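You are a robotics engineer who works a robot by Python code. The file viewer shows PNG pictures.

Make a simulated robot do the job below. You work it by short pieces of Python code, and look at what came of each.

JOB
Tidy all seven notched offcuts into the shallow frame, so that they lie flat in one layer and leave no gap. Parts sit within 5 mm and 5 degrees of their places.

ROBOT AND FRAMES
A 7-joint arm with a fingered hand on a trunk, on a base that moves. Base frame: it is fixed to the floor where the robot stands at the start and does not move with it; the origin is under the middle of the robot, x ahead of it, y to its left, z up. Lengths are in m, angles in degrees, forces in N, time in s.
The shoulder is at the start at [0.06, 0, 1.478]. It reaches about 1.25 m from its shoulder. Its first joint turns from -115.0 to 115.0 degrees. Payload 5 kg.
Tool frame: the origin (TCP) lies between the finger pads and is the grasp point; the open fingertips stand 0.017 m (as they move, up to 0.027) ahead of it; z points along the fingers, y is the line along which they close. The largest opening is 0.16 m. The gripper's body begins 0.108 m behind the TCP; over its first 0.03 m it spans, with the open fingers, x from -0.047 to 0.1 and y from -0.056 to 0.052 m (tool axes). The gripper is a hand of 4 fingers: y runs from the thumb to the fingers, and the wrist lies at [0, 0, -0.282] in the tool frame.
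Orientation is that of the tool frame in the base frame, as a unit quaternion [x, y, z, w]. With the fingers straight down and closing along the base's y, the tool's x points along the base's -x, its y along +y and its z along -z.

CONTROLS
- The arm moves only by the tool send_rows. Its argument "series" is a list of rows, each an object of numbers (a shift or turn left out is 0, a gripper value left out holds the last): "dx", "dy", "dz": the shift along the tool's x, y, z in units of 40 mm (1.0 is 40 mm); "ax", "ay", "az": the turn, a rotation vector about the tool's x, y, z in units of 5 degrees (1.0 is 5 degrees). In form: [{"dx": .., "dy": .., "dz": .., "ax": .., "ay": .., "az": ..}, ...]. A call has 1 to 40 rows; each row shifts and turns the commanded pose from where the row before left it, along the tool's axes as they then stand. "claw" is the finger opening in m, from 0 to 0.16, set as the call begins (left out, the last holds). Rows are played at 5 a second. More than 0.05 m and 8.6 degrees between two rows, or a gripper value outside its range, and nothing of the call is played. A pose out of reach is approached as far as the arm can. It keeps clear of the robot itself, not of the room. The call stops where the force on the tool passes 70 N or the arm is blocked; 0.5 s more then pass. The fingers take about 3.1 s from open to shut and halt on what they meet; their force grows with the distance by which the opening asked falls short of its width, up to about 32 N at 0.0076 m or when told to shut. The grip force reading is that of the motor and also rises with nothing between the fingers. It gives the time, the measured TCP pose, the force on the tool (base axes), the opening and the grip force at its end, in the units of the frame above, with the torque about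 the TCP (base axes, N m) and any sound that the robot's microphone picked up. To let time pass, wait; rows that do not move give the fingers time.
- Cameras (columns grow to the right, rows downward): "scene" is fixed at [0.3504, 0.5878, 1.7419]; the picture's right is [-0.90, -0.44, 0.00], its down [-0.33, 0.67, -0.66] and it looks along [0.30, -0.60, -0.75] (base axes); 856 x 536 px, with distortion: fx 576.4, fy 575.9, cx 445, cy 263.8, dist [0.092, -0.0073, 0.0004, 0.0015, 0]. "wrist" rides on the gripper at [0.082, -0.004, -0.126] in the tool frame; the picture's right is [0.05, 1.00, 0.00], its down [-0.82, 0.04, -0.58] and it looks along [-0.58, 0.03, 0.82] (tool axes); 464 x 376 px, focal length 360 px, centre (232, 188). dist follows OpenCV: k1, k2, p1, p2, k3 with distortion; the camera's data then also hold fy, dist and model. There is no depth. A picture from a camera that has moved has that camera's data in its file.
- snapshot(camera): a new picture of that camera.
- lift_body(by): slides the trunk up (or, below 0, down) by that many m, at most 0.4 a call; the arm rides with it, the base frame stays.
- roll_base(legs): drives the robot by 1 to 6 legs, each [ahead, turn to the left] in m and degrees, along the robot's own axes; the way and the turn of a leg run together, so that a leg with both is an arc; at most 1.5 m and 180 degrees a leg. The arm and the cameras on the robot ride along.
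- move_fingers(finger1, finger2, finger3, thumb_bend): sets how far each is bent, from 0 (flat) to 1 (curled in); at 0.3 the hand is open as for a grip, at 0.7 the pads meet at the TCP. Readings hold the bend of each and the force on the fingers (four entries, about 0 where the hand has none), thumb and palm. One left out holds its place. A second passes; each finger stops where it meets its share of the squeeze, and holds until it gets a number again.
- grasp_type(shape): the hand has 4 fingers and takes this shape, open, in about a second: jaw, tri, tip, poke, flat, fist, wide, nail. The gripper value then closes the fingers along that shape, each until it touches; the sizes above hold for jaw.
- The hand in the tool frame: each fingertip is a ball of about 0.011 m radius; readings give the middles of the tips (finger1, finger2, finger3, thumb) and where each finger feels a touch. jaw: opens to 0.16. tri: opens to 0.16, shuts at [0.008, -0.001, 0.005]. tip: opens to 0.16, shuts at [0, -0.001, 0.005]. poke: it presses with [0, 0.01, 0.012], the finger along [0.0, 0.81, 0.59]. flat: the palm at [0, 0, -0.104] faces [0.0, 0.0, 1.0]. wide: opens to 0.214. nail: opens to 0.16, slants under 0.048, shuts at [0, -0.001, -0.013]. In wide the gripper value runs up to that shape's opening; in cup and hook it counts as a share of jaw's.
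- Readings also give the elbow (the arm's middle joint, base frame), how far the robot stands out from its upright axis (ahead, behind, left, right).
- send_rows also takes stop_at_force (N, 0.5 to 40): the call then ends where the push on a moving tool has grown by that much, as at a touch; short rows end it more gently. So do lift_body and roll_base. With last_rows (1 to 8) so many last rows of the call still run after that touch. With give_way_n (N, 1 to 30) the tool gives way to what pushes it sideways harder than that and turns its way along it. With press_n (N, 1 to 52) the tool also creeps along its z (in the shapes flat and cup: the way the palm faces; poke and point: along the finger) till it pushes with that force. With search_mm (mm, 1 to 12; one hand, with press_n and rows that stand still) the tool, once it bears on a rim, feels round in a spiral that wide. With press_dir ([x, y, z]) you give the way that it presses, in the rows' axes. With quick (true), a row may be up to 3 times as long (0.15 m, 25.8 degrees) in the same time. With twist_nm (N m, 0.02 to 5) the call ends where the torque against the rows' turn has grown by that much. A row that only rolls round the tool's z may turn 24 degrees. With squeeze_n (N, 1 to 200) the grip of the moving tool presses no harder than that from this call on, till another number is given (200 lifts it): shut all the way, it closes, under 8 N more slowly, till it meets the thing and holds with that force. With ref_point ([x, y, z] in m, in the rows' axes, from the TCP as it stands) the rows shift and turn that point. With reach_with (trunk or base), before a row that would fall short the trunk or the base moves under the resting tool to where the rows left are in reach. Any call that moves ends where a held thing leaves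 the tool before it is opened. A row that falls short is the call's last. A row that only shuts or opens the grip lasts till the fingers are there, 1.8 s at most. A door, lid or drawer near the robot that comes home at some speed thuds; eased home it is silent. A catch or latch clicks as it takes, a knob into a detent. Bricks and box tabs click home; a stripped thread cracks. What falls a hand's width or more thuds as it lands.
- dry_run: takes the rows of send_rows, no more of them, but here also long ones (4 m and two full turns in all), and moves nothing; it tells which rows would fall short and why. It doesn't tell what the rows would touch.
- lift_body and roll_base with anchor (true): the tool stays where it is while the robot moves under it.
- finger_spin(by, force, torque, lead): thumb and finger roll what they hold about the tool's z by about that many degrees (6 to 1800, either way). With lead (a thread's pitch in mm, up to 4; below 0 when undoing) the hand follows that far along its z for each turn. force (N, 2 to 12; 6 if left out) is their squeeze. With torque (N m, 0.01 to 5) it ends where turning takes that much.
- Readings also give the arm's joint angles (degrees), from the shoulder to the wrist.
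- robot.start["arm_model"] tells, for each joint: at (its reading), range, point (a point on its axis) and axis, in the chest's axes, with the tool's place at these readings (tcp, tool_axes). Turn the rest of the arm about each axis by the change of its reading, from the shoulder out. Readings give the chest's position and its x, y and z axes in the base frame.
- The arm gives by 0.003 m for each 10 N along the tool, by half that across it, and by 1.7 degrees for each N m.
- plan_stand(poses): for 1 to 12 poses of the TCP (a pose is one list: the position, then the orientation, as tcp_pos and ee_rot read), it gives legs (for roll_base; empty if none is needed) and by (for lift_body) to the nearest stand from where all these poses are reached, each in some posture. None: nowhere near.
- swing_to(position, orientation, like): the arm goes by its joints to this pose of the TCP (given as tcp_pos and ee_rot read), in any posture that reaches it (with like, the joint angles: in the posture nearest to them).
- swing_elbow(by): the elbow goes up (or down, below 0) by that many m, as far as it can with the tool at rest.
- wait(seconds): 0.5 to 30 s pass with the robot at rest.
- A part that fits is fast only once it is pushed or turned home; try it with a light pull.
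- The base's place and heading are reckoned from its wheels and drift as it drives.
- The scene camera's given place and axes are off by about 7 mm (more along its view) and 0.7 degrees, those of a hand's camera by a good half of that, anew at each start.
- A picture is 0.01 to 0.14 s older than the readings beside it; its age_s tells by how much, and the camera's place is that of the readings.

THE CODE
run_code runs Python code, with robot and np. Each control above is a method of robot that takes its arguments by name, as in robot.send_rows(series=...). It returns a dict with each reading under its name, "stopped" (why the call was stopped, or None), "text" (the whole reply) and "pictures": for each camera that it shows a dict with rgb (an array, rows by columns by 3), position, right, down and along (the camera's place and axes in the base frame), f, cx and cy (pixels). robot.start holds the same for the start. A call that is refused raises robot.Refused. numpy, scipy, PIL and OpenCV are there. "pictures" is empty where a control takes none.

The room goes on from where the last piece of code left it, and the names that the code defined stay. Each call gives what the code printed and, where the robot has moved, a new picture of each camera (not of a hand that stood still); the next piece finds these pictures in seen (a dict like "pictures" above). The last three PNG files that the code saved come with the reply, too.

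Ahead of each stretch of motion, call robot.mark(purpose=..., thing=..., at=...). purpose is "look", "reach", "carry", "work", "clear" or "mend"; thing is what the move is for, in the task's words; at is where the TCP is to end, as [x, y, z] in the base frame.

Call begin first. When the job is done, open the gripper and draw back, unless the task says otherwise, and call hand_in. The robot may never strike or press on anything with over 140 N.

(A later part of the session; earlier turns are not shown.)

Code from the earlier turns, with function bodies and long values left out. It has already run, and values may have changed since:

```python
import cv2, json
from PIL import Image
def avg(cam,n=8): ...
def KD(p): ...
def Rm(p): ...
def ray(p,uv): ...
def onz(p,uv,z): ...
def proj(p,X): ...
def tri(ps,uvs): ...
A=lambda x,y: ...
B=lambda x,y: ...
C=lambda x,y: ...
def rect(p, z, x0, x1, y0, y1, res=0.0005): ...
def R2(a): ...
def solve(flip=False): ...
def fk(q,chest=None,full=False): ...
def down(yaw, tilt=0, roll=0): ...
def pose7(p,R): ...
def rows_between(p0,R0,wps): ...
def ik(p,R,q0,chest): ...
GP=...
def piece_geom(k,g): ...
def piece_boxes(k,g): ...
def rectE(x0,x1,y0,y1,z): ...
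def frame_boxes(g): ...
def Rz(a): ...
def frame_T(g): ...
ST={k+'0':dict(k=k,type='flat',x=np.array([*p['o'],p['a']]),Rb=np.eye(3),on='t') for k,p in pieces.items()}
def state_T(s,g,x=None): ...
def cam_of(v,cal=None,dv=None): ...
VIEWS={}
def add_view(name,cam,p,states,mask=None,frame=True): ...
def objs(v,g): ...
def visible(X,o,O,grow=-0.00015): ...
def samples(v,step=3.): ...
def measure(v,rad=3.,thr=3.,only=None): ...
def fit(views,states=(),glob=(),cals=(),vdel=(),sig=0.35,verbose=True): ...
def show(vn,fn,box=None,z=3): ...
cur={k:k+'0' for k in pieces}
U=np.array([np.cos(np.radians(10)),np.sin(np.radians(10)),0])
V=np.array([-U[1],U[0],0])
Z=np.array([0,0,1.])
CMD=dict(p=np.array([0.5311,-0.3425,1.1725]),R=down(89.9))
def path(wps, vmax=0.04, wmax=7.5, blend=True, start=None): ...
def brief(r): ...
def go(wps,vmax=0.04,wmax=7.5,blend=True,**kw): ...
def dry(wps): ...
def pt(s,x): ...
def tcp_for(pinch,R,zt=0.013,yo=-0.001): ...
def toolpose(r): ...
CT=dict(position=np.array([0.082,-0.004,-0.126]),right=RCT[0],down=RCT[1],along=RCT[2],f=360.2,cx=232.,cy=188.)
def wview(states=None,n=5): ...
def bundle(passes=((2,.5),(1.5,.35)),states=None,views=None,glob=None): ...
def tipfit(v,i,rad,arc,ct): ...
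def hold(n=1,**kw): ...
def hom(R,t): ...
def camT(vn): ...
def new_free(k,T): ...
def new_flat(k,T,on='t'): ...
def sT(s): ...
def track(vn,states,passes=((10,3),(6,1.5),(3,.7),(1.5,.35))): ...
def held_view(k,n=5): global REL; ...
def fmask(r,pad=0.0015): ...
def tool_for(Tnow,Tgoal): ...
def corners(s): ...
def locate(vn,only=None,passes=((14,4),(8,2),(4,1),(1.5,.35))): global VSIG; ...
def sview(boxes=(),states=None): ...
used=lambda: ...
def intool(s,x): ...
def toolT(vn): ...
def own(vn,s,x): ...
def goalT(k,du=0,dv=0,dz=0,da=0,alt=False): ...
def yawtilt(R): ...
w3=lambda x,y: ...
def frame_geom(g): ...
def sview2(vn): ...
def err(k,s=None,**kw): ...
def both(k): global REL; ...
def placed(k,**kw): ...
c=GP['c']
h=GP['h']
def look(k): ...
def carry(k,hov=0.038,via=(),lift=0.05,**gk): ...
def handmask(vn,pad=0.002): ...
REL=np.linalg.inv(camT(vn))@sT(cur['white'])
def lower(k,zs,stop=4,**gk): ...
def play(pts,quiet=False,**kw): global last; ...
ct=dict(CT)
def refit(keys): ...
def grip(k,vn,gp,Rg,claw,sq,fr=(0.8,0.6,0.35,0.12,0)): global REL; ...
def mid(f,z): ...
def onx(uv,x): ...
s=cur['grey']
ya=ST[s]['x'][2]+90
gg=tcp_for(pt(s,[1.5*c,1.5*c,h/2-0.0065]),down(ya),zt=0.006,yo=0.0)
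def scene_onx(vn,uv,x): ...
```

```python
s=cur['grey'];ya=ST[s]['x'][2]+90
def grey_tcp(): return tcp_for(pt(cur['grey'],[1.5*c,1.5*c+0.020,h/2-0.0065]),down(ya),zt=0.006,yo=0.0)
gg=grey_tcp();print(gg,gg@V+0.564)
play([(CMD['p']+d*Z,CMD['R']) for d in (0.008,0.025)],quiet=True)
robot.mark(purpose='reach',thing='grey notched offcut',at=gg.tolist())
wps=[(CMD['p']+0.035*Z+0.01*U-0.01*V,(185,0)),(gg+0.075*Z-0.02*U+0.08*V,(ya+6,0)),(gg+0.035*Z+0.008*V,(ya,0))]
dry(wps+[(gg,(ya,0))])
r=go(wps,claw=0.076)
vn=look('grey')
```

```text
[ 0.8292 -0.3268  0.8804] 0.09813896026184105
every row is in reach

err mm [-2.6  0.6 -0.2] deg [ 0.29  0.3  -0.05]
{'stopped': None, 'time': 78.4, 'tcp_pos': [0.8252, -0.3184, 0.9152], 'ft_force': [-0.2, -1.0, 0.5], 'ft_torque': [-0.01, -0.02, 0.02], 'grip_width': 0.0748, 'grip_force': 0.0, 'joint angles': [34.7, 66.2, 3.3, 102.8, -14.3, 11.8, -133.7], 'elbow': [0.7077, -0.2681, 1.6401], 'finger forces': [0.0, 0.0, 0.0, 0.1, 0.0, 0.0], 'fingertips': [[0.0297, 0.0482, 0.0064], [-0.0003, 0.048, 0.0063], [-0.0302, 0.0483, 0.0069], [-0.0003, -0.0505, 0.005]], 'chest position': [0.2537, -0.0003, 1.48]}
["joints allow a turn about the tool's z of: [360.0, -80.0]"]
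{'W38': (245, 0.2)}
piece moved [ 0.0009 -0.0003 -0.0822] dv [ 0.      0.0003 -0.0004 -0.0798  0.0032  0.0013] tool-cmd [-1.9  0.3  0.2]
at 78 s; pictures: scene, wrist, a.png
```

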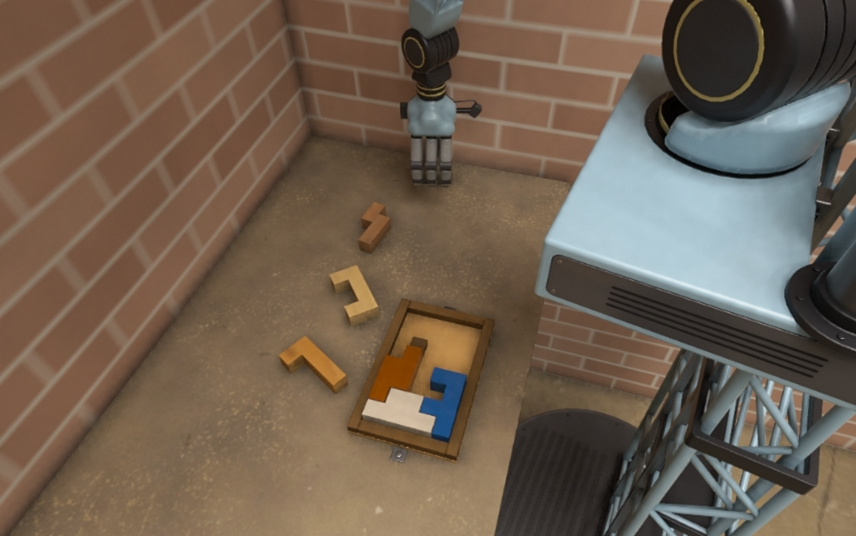

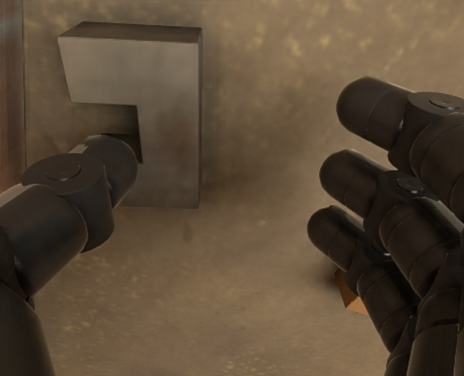

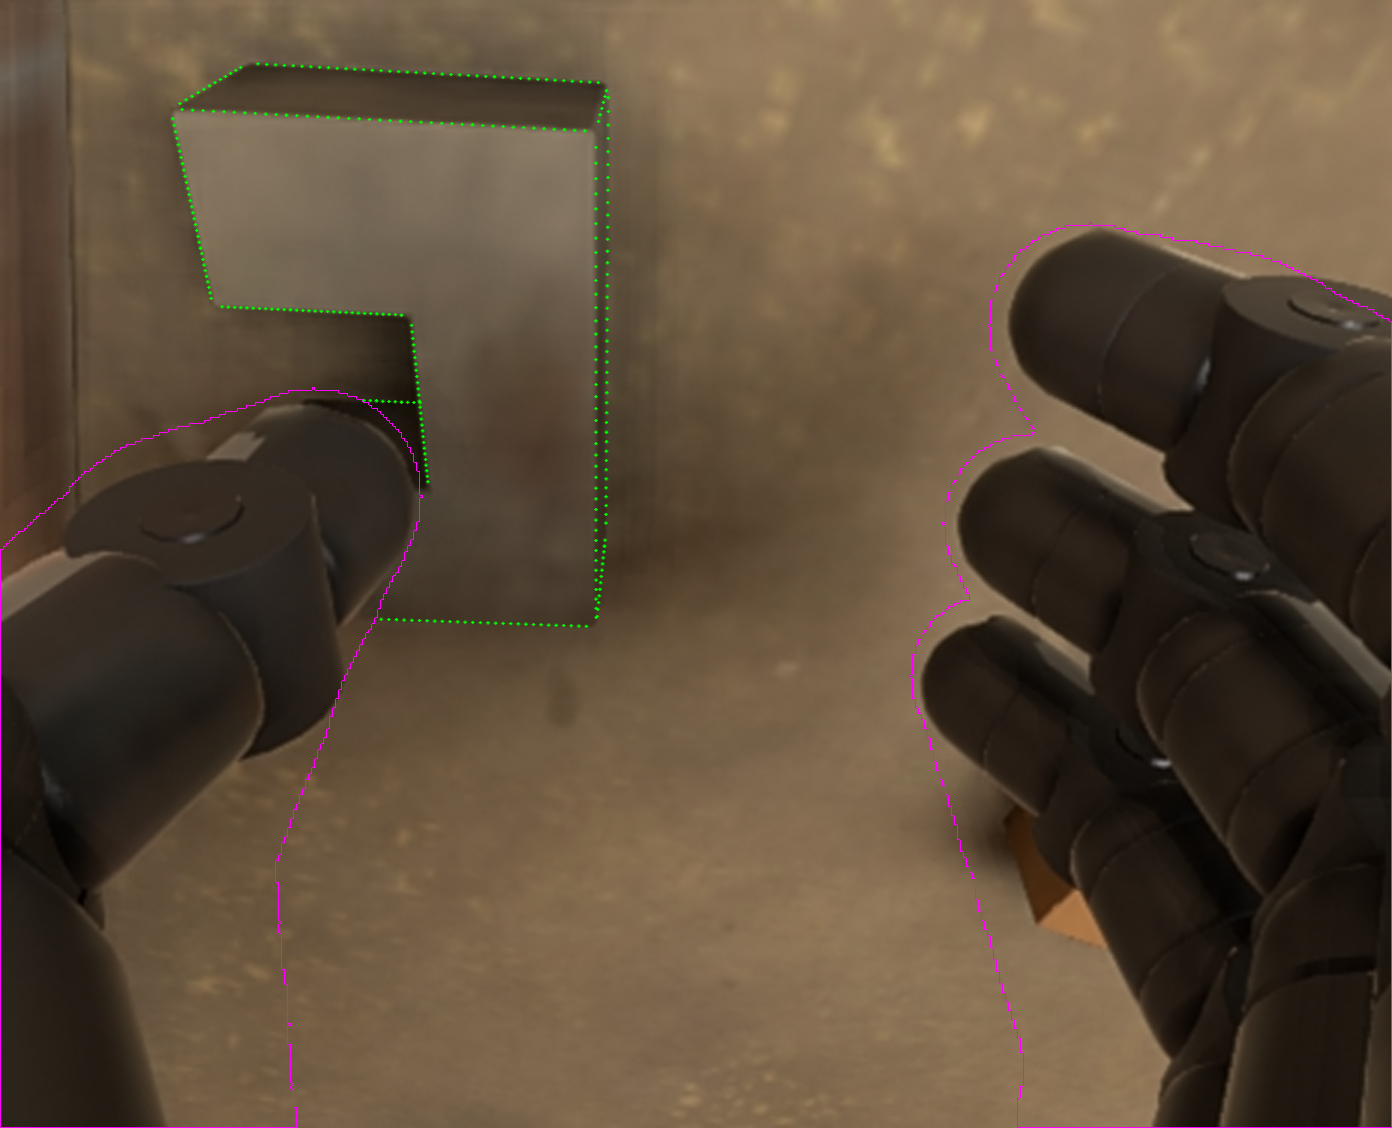

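```python
def grip(k,vn,gp,Rg,claw,sq,fr=(0.8,0.6,0.35,0.12,0),shift=None,**kw):
    global REL
    off=toolT(vn)[:3,3]-CMD['p'];g=gp-off
    H=CMD['p'][2]-g[2]
    r=play([(g+H*f*Z,Rg) for f in fr],quiet=True,**kw)
    if r['stopped']: return None
    r=hold(2,claw=claw,squeeze_n=sq)
    nm=new_flat(k,sT(cur[k]))
    if shift is not None: ST[nm]['x'][:2]+=shift[:2]
    x0=ST[nm]['x'].copy();v0=vn;vn=wview()
    Tc=hom(CMD['R'],CMD['p'])@np.linalg.inv(hom(*VIEWS[v0]['cmd'][::-1]))@camT(v0)
    VIEWS[vn]['p']['position']=VIEWS[vn]['p']['position']+(Tc[:3,3]-camT(vn)[:3,3])
    track(vn,[nm]);print(x0,ST[nm]['x'],VIEWS[vn]['d']);show(vn,'a.png')
    REL=np.linalg.inv(camT(vn))@sT(nm)
    print('tips in own frame (mm)',[(own(vn,nm,t)*1000).round(1).tolist() for t in r['fingertips']])
    return vn
ya=ST[cur['grey']]['x'][2]+90;gg=grey_tcp()
vn=grip('grey',vn,gg,down(ya),0.015,20,shift=0.020*down(ya)[:,1],stop_at_force=6)
```

```text
err mm [-1.5  0.2  2. ] deg [0.29 0.3  0.03]
{'stopped': None, 'time': 82.3, 'tcp_pos': [0.8306, -0.3272, 0.8823], 'ft_force': [-0.5, -0.9, 0.2], 'ft_torque': [0.0, 0.02, 0.0], 'grip_width': 0.0219, 'grip_force': 20.1, 'joint angles': [35.1, 70.3, 3.2, 99.1, -15.1, 11.5, -133.5], 'elbow': [0.7135, -0.2733, 1.6075], 'finger forces': [6.1, 6.7, 7.1, 0.0, 19.7, 0.1], 'fingertips': [[0.0305, 0.0221, 0.0062], [0.0002, 0.0219, 0.0064], [-0.0304, 0.0209, 0.0064], [0.0001, -0.0235, 0.0048]], 'chest position': [0.2535, -0.0006, 1.48]}
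['mean force: [0.07, -0.16, 0.04]', 'touch: [[0.03, 0.0136, 0.0058], [0.0002, 0.014, 0.0062], [-0.0298, 0.0129, 0.0055], [0.0001, -0.0137, 0.0042]]', "joints allow a turn about the tool's z of: [360.0, -80.0]"]
{'W39': (149, 0.22)}
[ 0.8086 -0.3848 24.4541] [ 0.8089 -0.3857 24.247 ] [-0.     -0.      0.0001 -0.1119 -0.0172 -0.0131]
tips in own frame (mm) [[12.8, 66.4, 9.0], [43.1, 66.4, 8.7], [73.7, 65.5, 8.6], [43.4, 20.9, 10.1]]
at 82 s; pictures: scene, wrist, a.png
```

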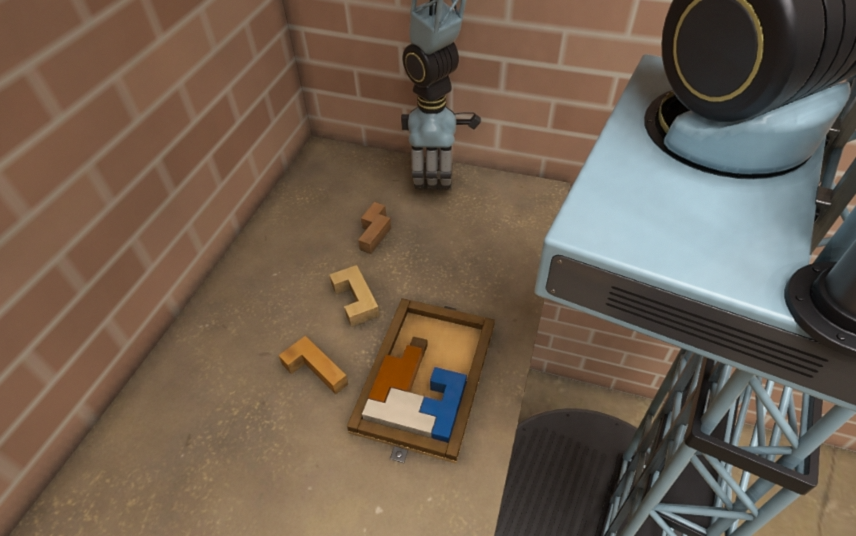

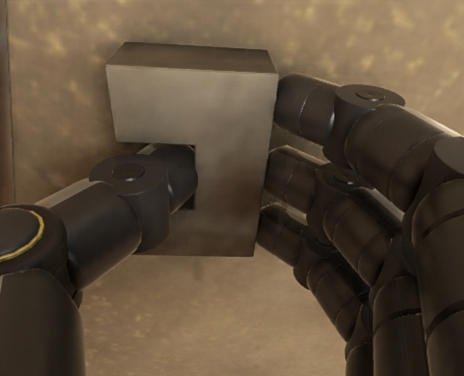

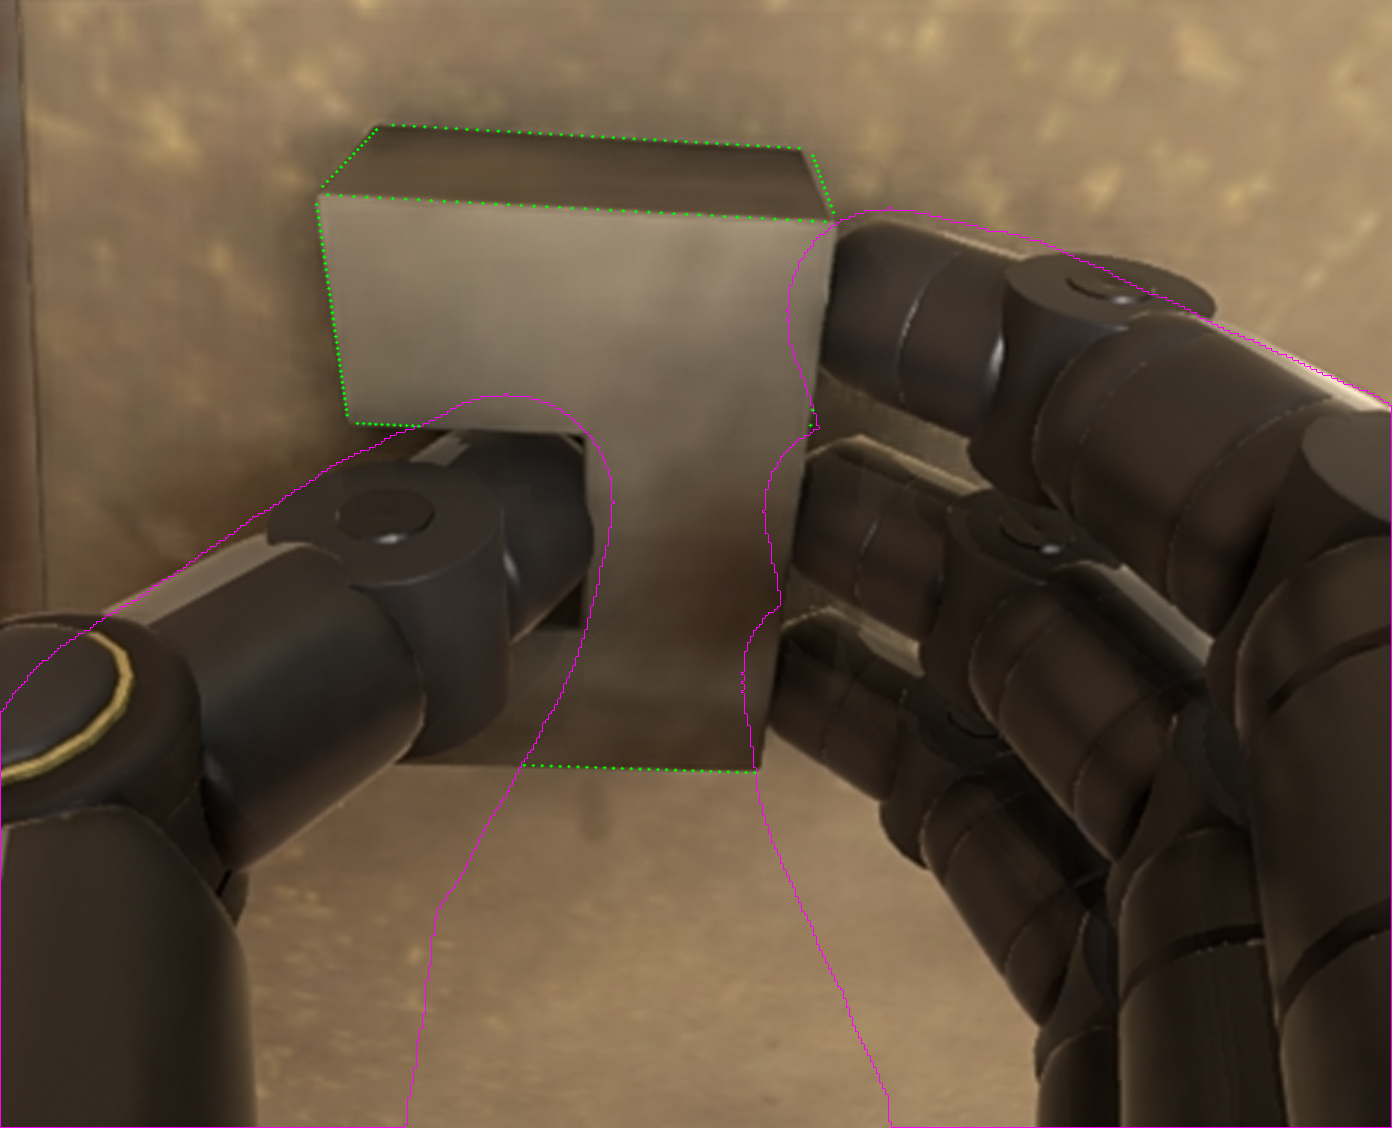

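```python
def fmask2(r,pad=0.0015):
    m=np.zeros((376,464),np.uint8)
    for i,t in enumerate(np.array(r['fingertips'])):
        sg=-1 if i==3 else 1;e=0.002 if i==3 else 0
        t=t+[0,sg*0.002-0.001,-0.002]
        ch=[t+[0,sg*0.011,-0.024],np.array([t[0],sg*(0.045+0.45*abs(t[1])),-0.058]),np.array([t[0],sg*0.04,-0.11])];rad=[0.016+e,0.018+e,0.018]
        for k in range(2):
            for s in np.linspace(0,1,12):
                X=ch[k]*(1-s)+ch[k+1]*s;d=(X-CT['position'])@CT['along']
                if d>0.02:
                    u=proj(CT,X)[0];cv2.circle(m,tuple(np.round(u).astype(int).tolist()),int((rad[k]*(1-s)+rad[k+1]*s+pad)*360/d*1.05),1,-1)
        if i==3: u=proj(CT,t)[0];cv2.circle(m,tuple(np.round(u).astype(int).tolist()),38,1,-1)
    return m>0
def samples(v,step=3.):
    p=cam_of(v);O=objs(v,GP);out=[];H,Wd=v['im'].shape[:2]
    for nm,E,_,(R,t) in O:
        held=v['cam']=='wrist' and nm!='frame' and ST[nm]['type']=='free' and 'r' in v and v.get('m2ok',False)
        if held and 'mask2' not in v: v['mask2']=fmask2(v['r'])
        for i,e in enumerate(E@R.T+t):
            if ((e-p['position'])@p['along']).min()<0.03: continue
            uv=proj(p,e);L=np.linalg.norm(uv[1]-uv[0])
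            if L<5 or L>3000: continue
            n=int(min(max((L-4)/step,1),40 if nm!='frame' or v['cam']=='scene' else 90)); s=(np.arange(n)+.5)/n*(1-4/L)+2/L
            X=e[0]+s[:,None]*(e[1]-e[0]);u=proj(p,X);tt=proj(p,X+(e[1]-e[0])*0.01)-u;tt/=np.linalg.norm(tt,axis=1)[:,None]
            ok=visible(X,p['position'],O)&(u[:,0]>4)&(u[:,0]<Wd-5)&(u[:,1]>4)&(u[:,1]<H-5)
            M=v['mask2'] if held and e[:,2].min()>t[2]+0.008 else v['mask']
            if M is not None and ok.any(): ok[ok]&=~M[u[ok,1].astype(int),u[ok,0].astype(int)]
            if ok.any(): out.append((nm,i,s[ok],u[ok],np.c_[-tt[ok,1],tt[ok,0]]))
    return out
_wview=wview
def wview(states=None,n=5):
    nm=_wview(states,n);VIEWS[nm]['m2ok']=True;return nm
def carry(k,hov=0.038,via=(),lift=0.05,off=(0.003,0,0),**gk):
    pg,Rg=tool_for(sT(cur[k]),goalT(k,**gk));print(pg,yawtilt(Rg));pg=pg+off
    robot.mark(purpose='carry',thing=k+' notched offcut',at=pg.tolist())
    d=pg-CMD['p'];d[2]=0;d/=np.linalg.norm(d)
    wps=[(CMD['p']+lift*Z+0.005*d,CMD['R'])]+list(via)+[(pg+(hov+0.018)*Z-0.03*d,Rg)]
    pts=path(wps+[(pg+hov*Z,Rg)],vmax=0.035,wmax=7.5)
    r=play(pts+[pts[-1]])
    vn,sn=both(k);err(k);return vn,sn
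vn,sn=carry('grey',dv=-0.001)
```

```text
[0.5599 0.0779 0.8891] (np.float64(-169.5), array([ 0.,  0., -0.]))
err mm [-4.1  0.3  2.3] deg [-0.03  0.32 -0.2 ]
{'stopped': None, 'time': 86.2, 'tcp_pos': [0.5588, 0.0782, 0.9294], 'ft_force': [0.0, 0.7, -0.8], 'ft_torque': [-0.03, 0.05, -0.03], 'grip_width': 0.022, 'grip_force': 19.8, 'joint angles': [-27.3, 69.9, -7.3, 144.9, -12.1, -35.0, -155.5], 'elbow': [0.7439, 0.2173, 1.6123], 'finger forces': [5.8, 7.1, 7.1, 0.1, 20.0, 0.0], 'fingertips': [[0.0305, 0.0221, 0.0062], [0.0002, 0.0219, 0.0064], [-0.0304, 0.0209, 0.0064], [0.0001, -0.0235, 0.0048]], 'chest position': [0.2536, -0.0001, 1.4806]}
['touch: [[0.03, 0.0147, 0.0066], [0.0007, 0.0134, 0.0055], [-0.0298, 0.0133, 0.0059], [-0.0004, -0.0139, 0.0045]]', "joints allow a turn about the tool's z of: [280.0, -80.0]"]
{'W40': (480, 0.26)}
grey2 slip in piece axes deg [-1.29  0.02 -0.64] mm [ 0.5 -0.7  0.1] sd [0.0001 0.0001 0.0002 0.1585 0.3012 0.112 ] dv [ 0.0004 -0.0001  0.0006  0.0288 -0.0725 -0.0375]
{'W40': (476, 0.25), 'S41': (441, 0.15)}
grey off u,v,z mm [-0.7  -0.5  39.74] rot [ 0.22 -1.34 -0.83]
at 86 s; pictures: scene, wrist, a.png, b.png
```

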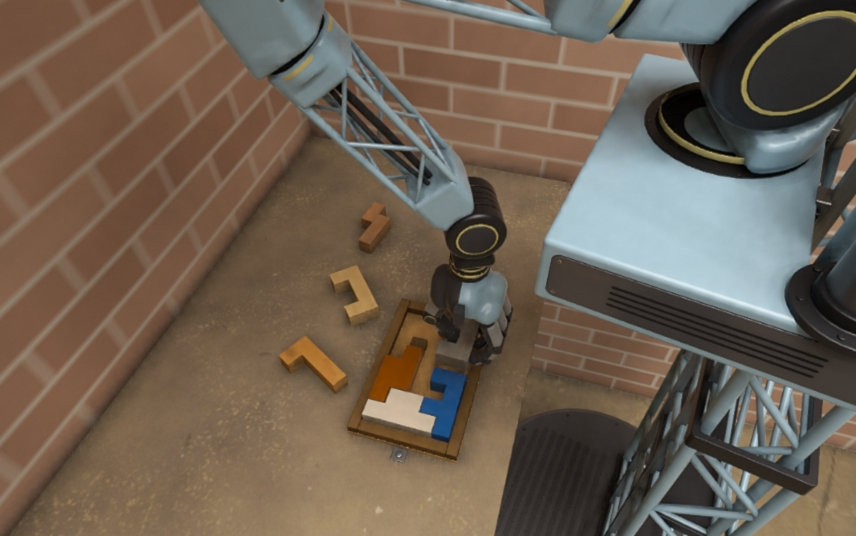

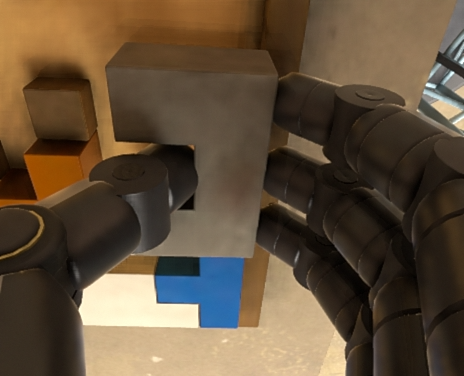

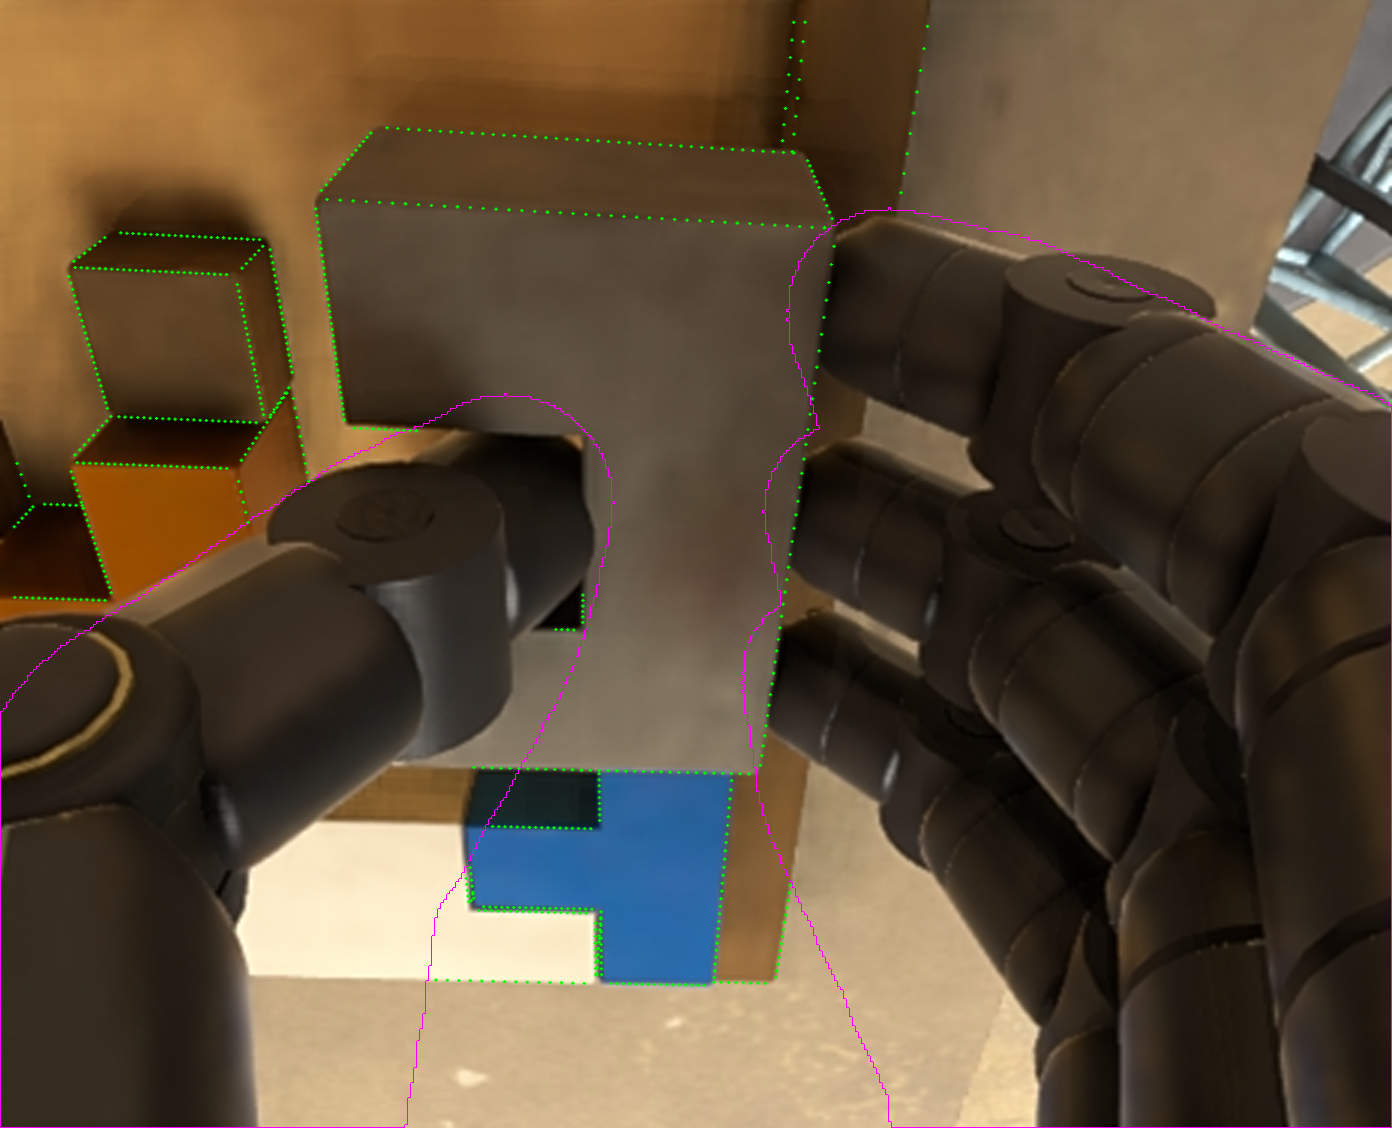

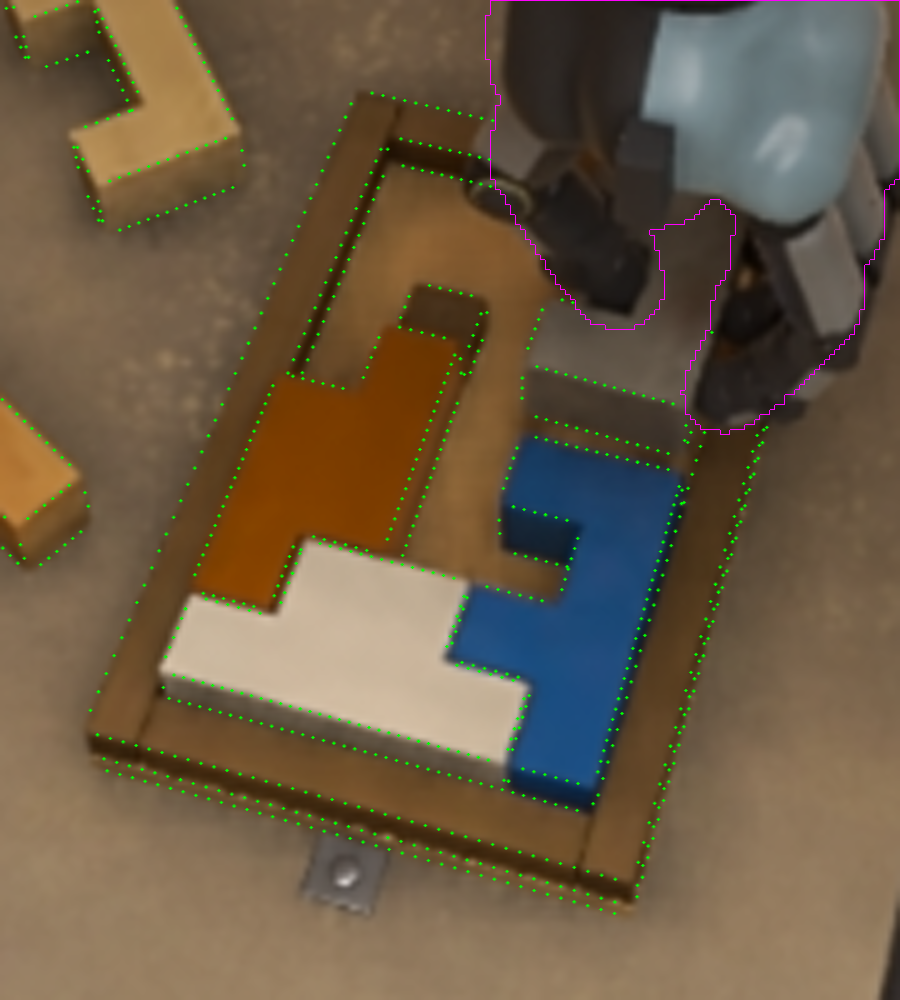

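```python
vn,sn=lower('grey',[0.036,0.033,0.028,0.023,0.020],du=-0.0002,dv=-0.0005)
```

```text
err mm [-4.5 -0.7  2.8] deg [-0.06 -0.11 -0.04]
{'stopped': None, 'time': 87.8, 'tcp_pos': [0.5592, 0.0773, 0.9103], 'ft_force': [-0.3, -0.4, 0.0], 'ft_torque': [0.01, -0.02, 0.03], 'grip_width': 0.022, 'grip_force': 20.2, 'joint angles': [-31.4, 72.2, -10.2, 142.8, -17.5, -34.7, -148.6], 'elbow': [0.7332, 0.2475, 1.5886], 'finger forces': [6.7, 7.0, 7.0, 0.0, 20.7, 0.0], 'fingertips': [[0.0305, 0.0221, 0.0062], [0.0002, 0.0219, 0.0064], [-0.0304, 0.0209, 0.0064], [0.0001, -0.0235, 0.0048]], 'chest position': [0.2526, 0.0009, 1.4769]}
['touch: [[0.0301, 0.0134, 0.0054], [-0.0007, 0.0138, 0.0061], [-0.0297, 0.0128, 0.0061], [0.0003, -0.0141, 0.0041]]', "joints allow a turn about the tool's z of: [300.0, -80.0]"]
{'W42': (467, 0.25)}
grey3 slip in piece axes deg [0.49 0.24 0.12] mm [-0.2 -0.   0.1] sd [0.0001 0.0001 0.0002 0.171  0.3247 0.1061] dv [ 0.0009 -0.0009 -0.0007  0.0009 -0.09    0.0352]
{'W42': (460, 0.24), 'S43': (413, 0.15)}
grey off u,v,z mm [ 0.63 -0.74 20.31] rot [-0.34  0.29  0.35]
at 88 s; pictures: scene, wrist, a.png, b.png
```

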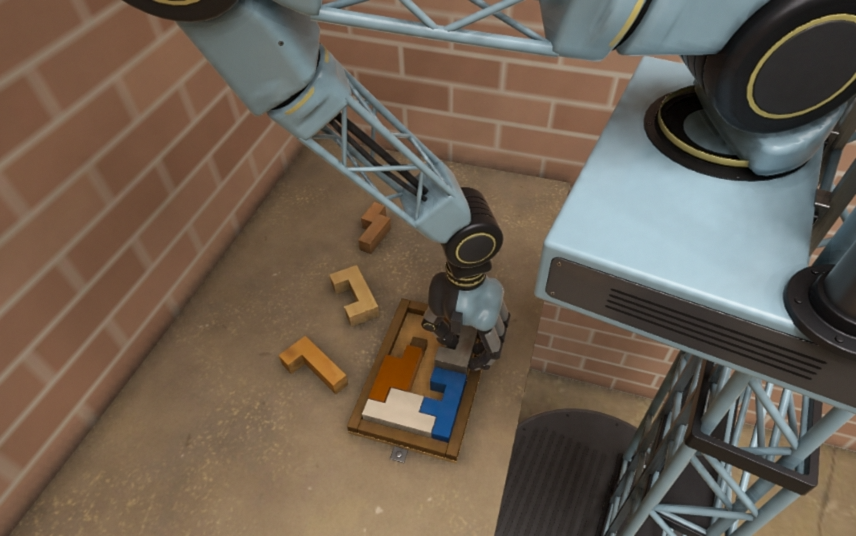

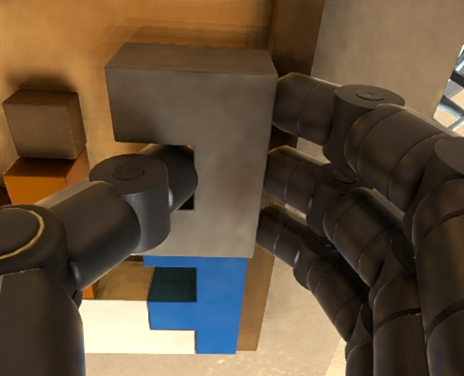

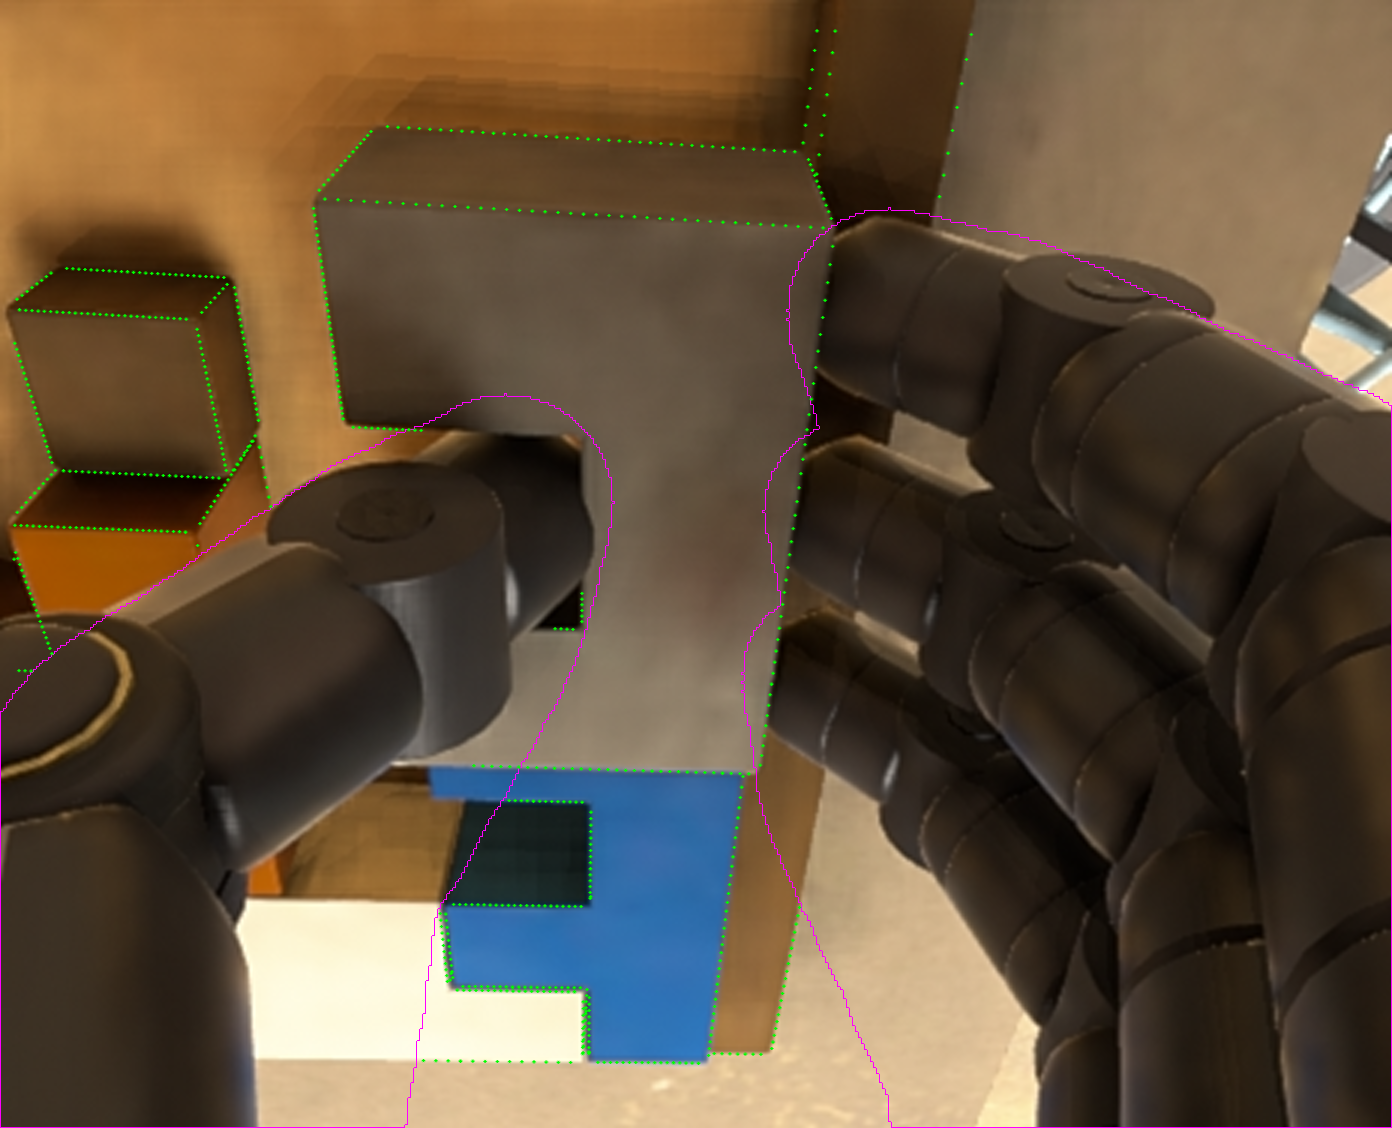

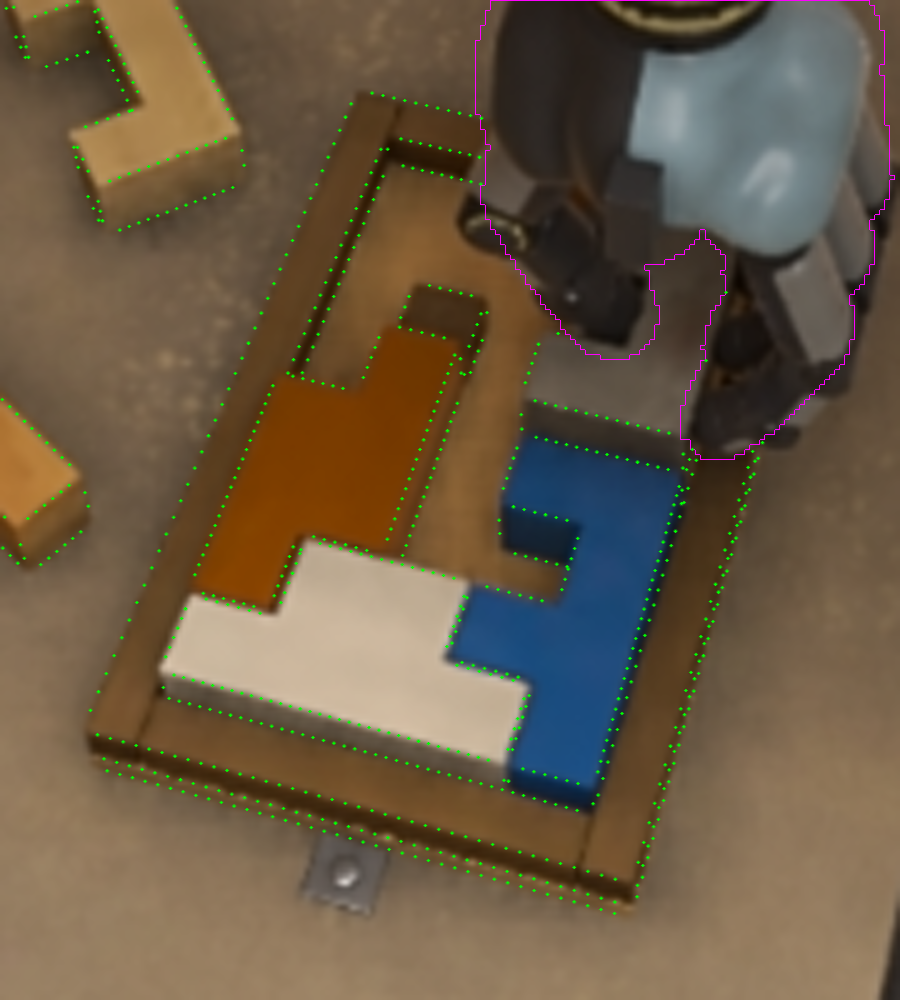

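```python
vn,sn=lower('grey',[0.018,0.014,0.010,0.0075,0.0062],stop=3,du=-0.0002,dv=0.0)
```

```text
err mm [-5.1 -0.5  3.2] deg [0.1  0.42 0.22]
{'stopped': None, 'time': 89.2, 'tcp_pos': [0.5576, 0.078, 0.8966], 'ft_force': [-0.6, -1.4, -0.9], 'ft_torque': [0.02, 0.0, -0.01], 'grip_width': 0.022, 'grip_force': 20.5, 'joint angles': [-31.0, 74.1, -10.0, 141.5, -17.9, -35.4, -148.4], 'elbow': [0.736, 0.2476, 1.575], 'finger forces': [6.8, 7.0, 6.9, 0.1, 20.8, 0.0], 'fingertips': [[0.0305, 0.0221, 0.0062], [0.0002, 0.0219, 0.0064], [-0.0304, 0.0209, 0.0064], [0.0001, -0.0235, 0.0048]], 'chest position': [0.2527, 0.0008, 1.477]}
['touch: [[0.0299, 0.0143, 0.0065], [-0.0004, 0.0141, 0.0062], [-0.0294, 0.0129, 0.0063], [-0.0001, -0.0139, 0.0046]]', "joints allow a turn about the tool's z of: [280.0, -80.0]"]
{'W44': (413, 0.24)}
grey4 slip in piece axes deg [0.04 0.09 0.06] mm [-0.1  0.   0.1] sd [0.0001 0.0001 0.0002 0.1855 0.3552 0.1171] dv [-0.0004 -0.0009 -0.0006 -0.0698 -0.0226  0.082 ]
{'W44': (416, 0.25), 'S45': (389, 0.15)}
grey off u,v,z mm [-0.29 -0.14  6.07] rot [0.12 0.38 0.44]
at 89 s; pictures: scene, wrist, a.png, b.png
```

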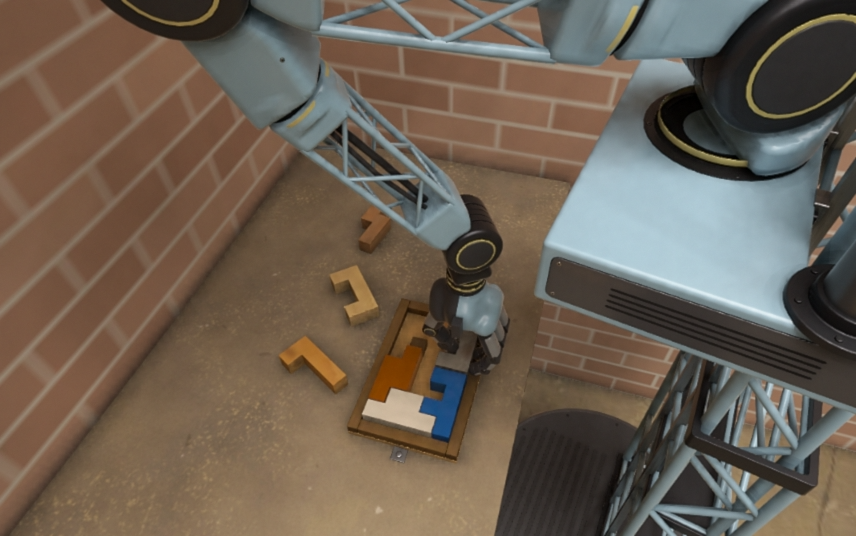

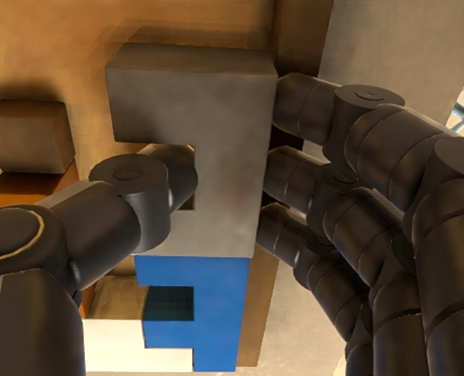

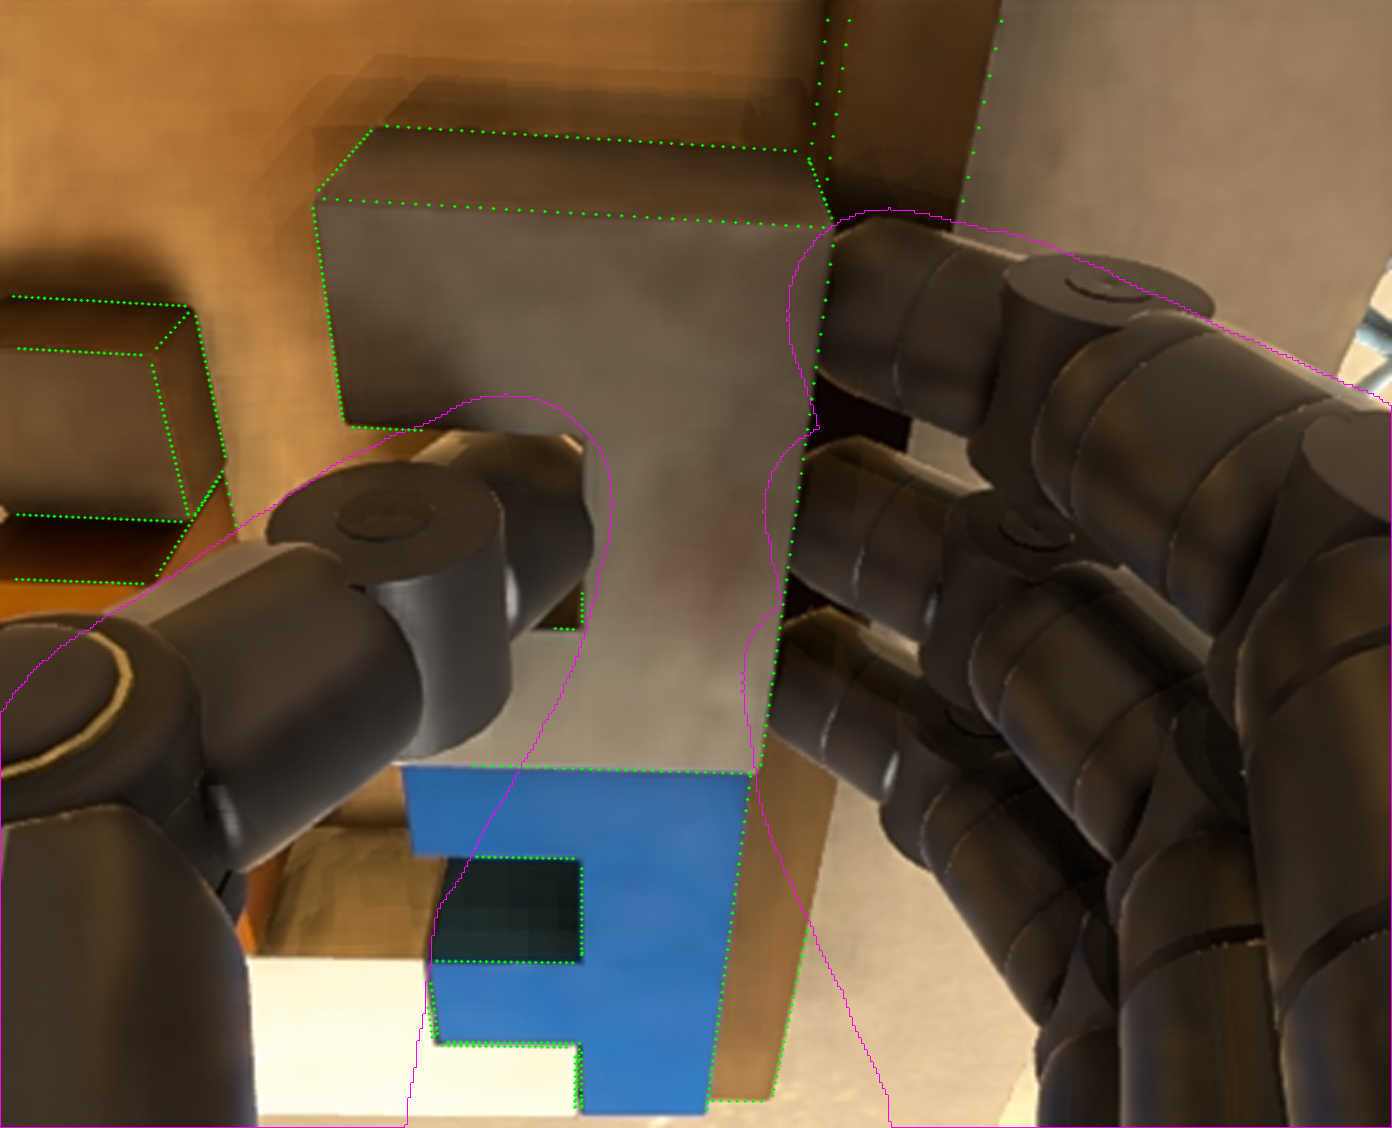

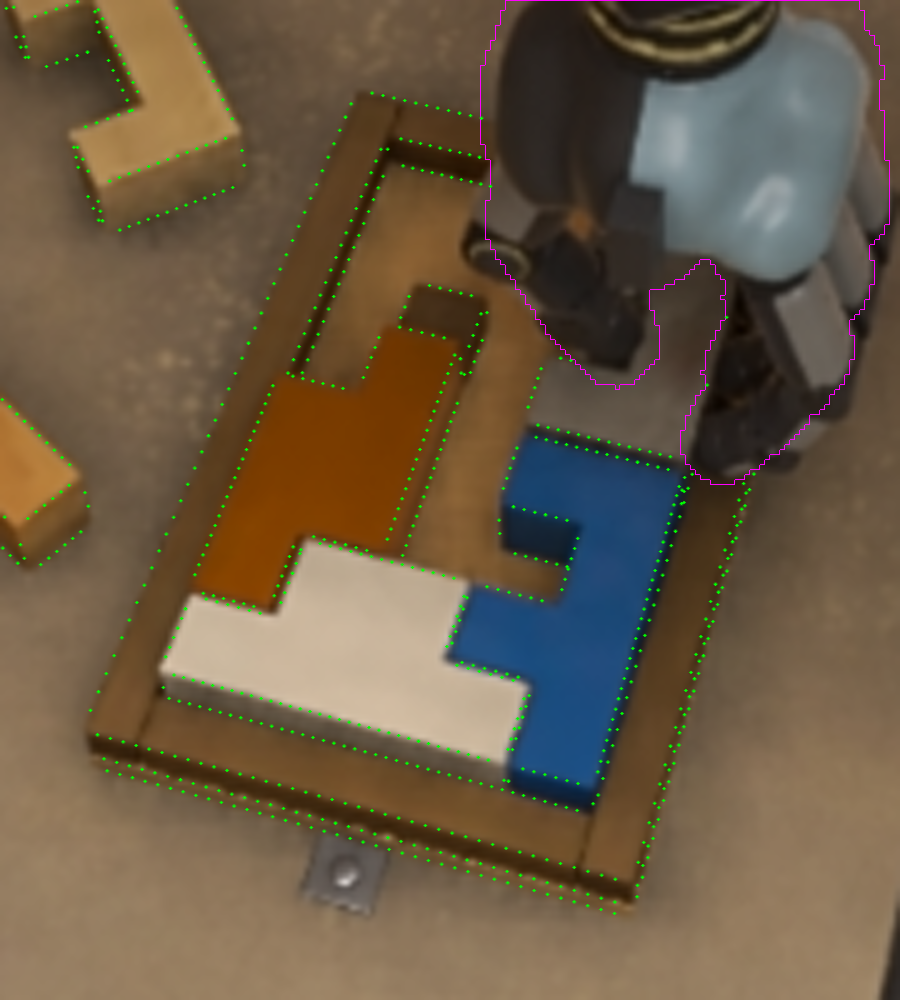

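```python
robot.mark(purpose='clear',thing='grey notched offcut',at=(CMD['p']+0.06*Z).tolist())
r=hold(1,claw=0.038)
vn,sn=placed('grey')
```

```text
err mm [-5.1 -0.5  3.5] deg [0.1  0.42 0.22]
{'stopped': None, 'time': 90.6, 'tcp_pos': [0.5576, 0.078, 0.8969], 'ft_force': [0.3, 0.7, -0.3], 'ft_torque': [-0.01, 0.01, 0.0], 'grip_width': 0.0369, 'grip_force': 0.2, 'joint angles': [-31.1, 74.1, -10.0, 141.5, -17.9, -35.4, -148.4], 'elbow': [0.736, 0.2476, 1.575], 'finger forces': [0.0, 0.0, 0.1, 0.0, 0.0, 0.0], 'fingertips': [[0.0303, 0.0302, 0.0059], [-0.0008, 0.0295, 0.0065], [-0.0297, 0.0297, 0.0071], [0.0002, -0.0317, 0.0038]], 'chest position': [0.2527, 0.0008, 1.4769]}
['mean force: [0.13, -0.04, -0.16]', "joints allow a turn about the tool's z of: [280.0, -80.0]"]
{'W46': (440, 0.24)}
{'W46': (443, 0.23), 'S47': (393, 0.15)}
grey off u,v,z mm [-0.35 -0.12  0.  ] rot [0.   0.   0.56]
at 91 s; pictures: scene, wrist, a.png
```

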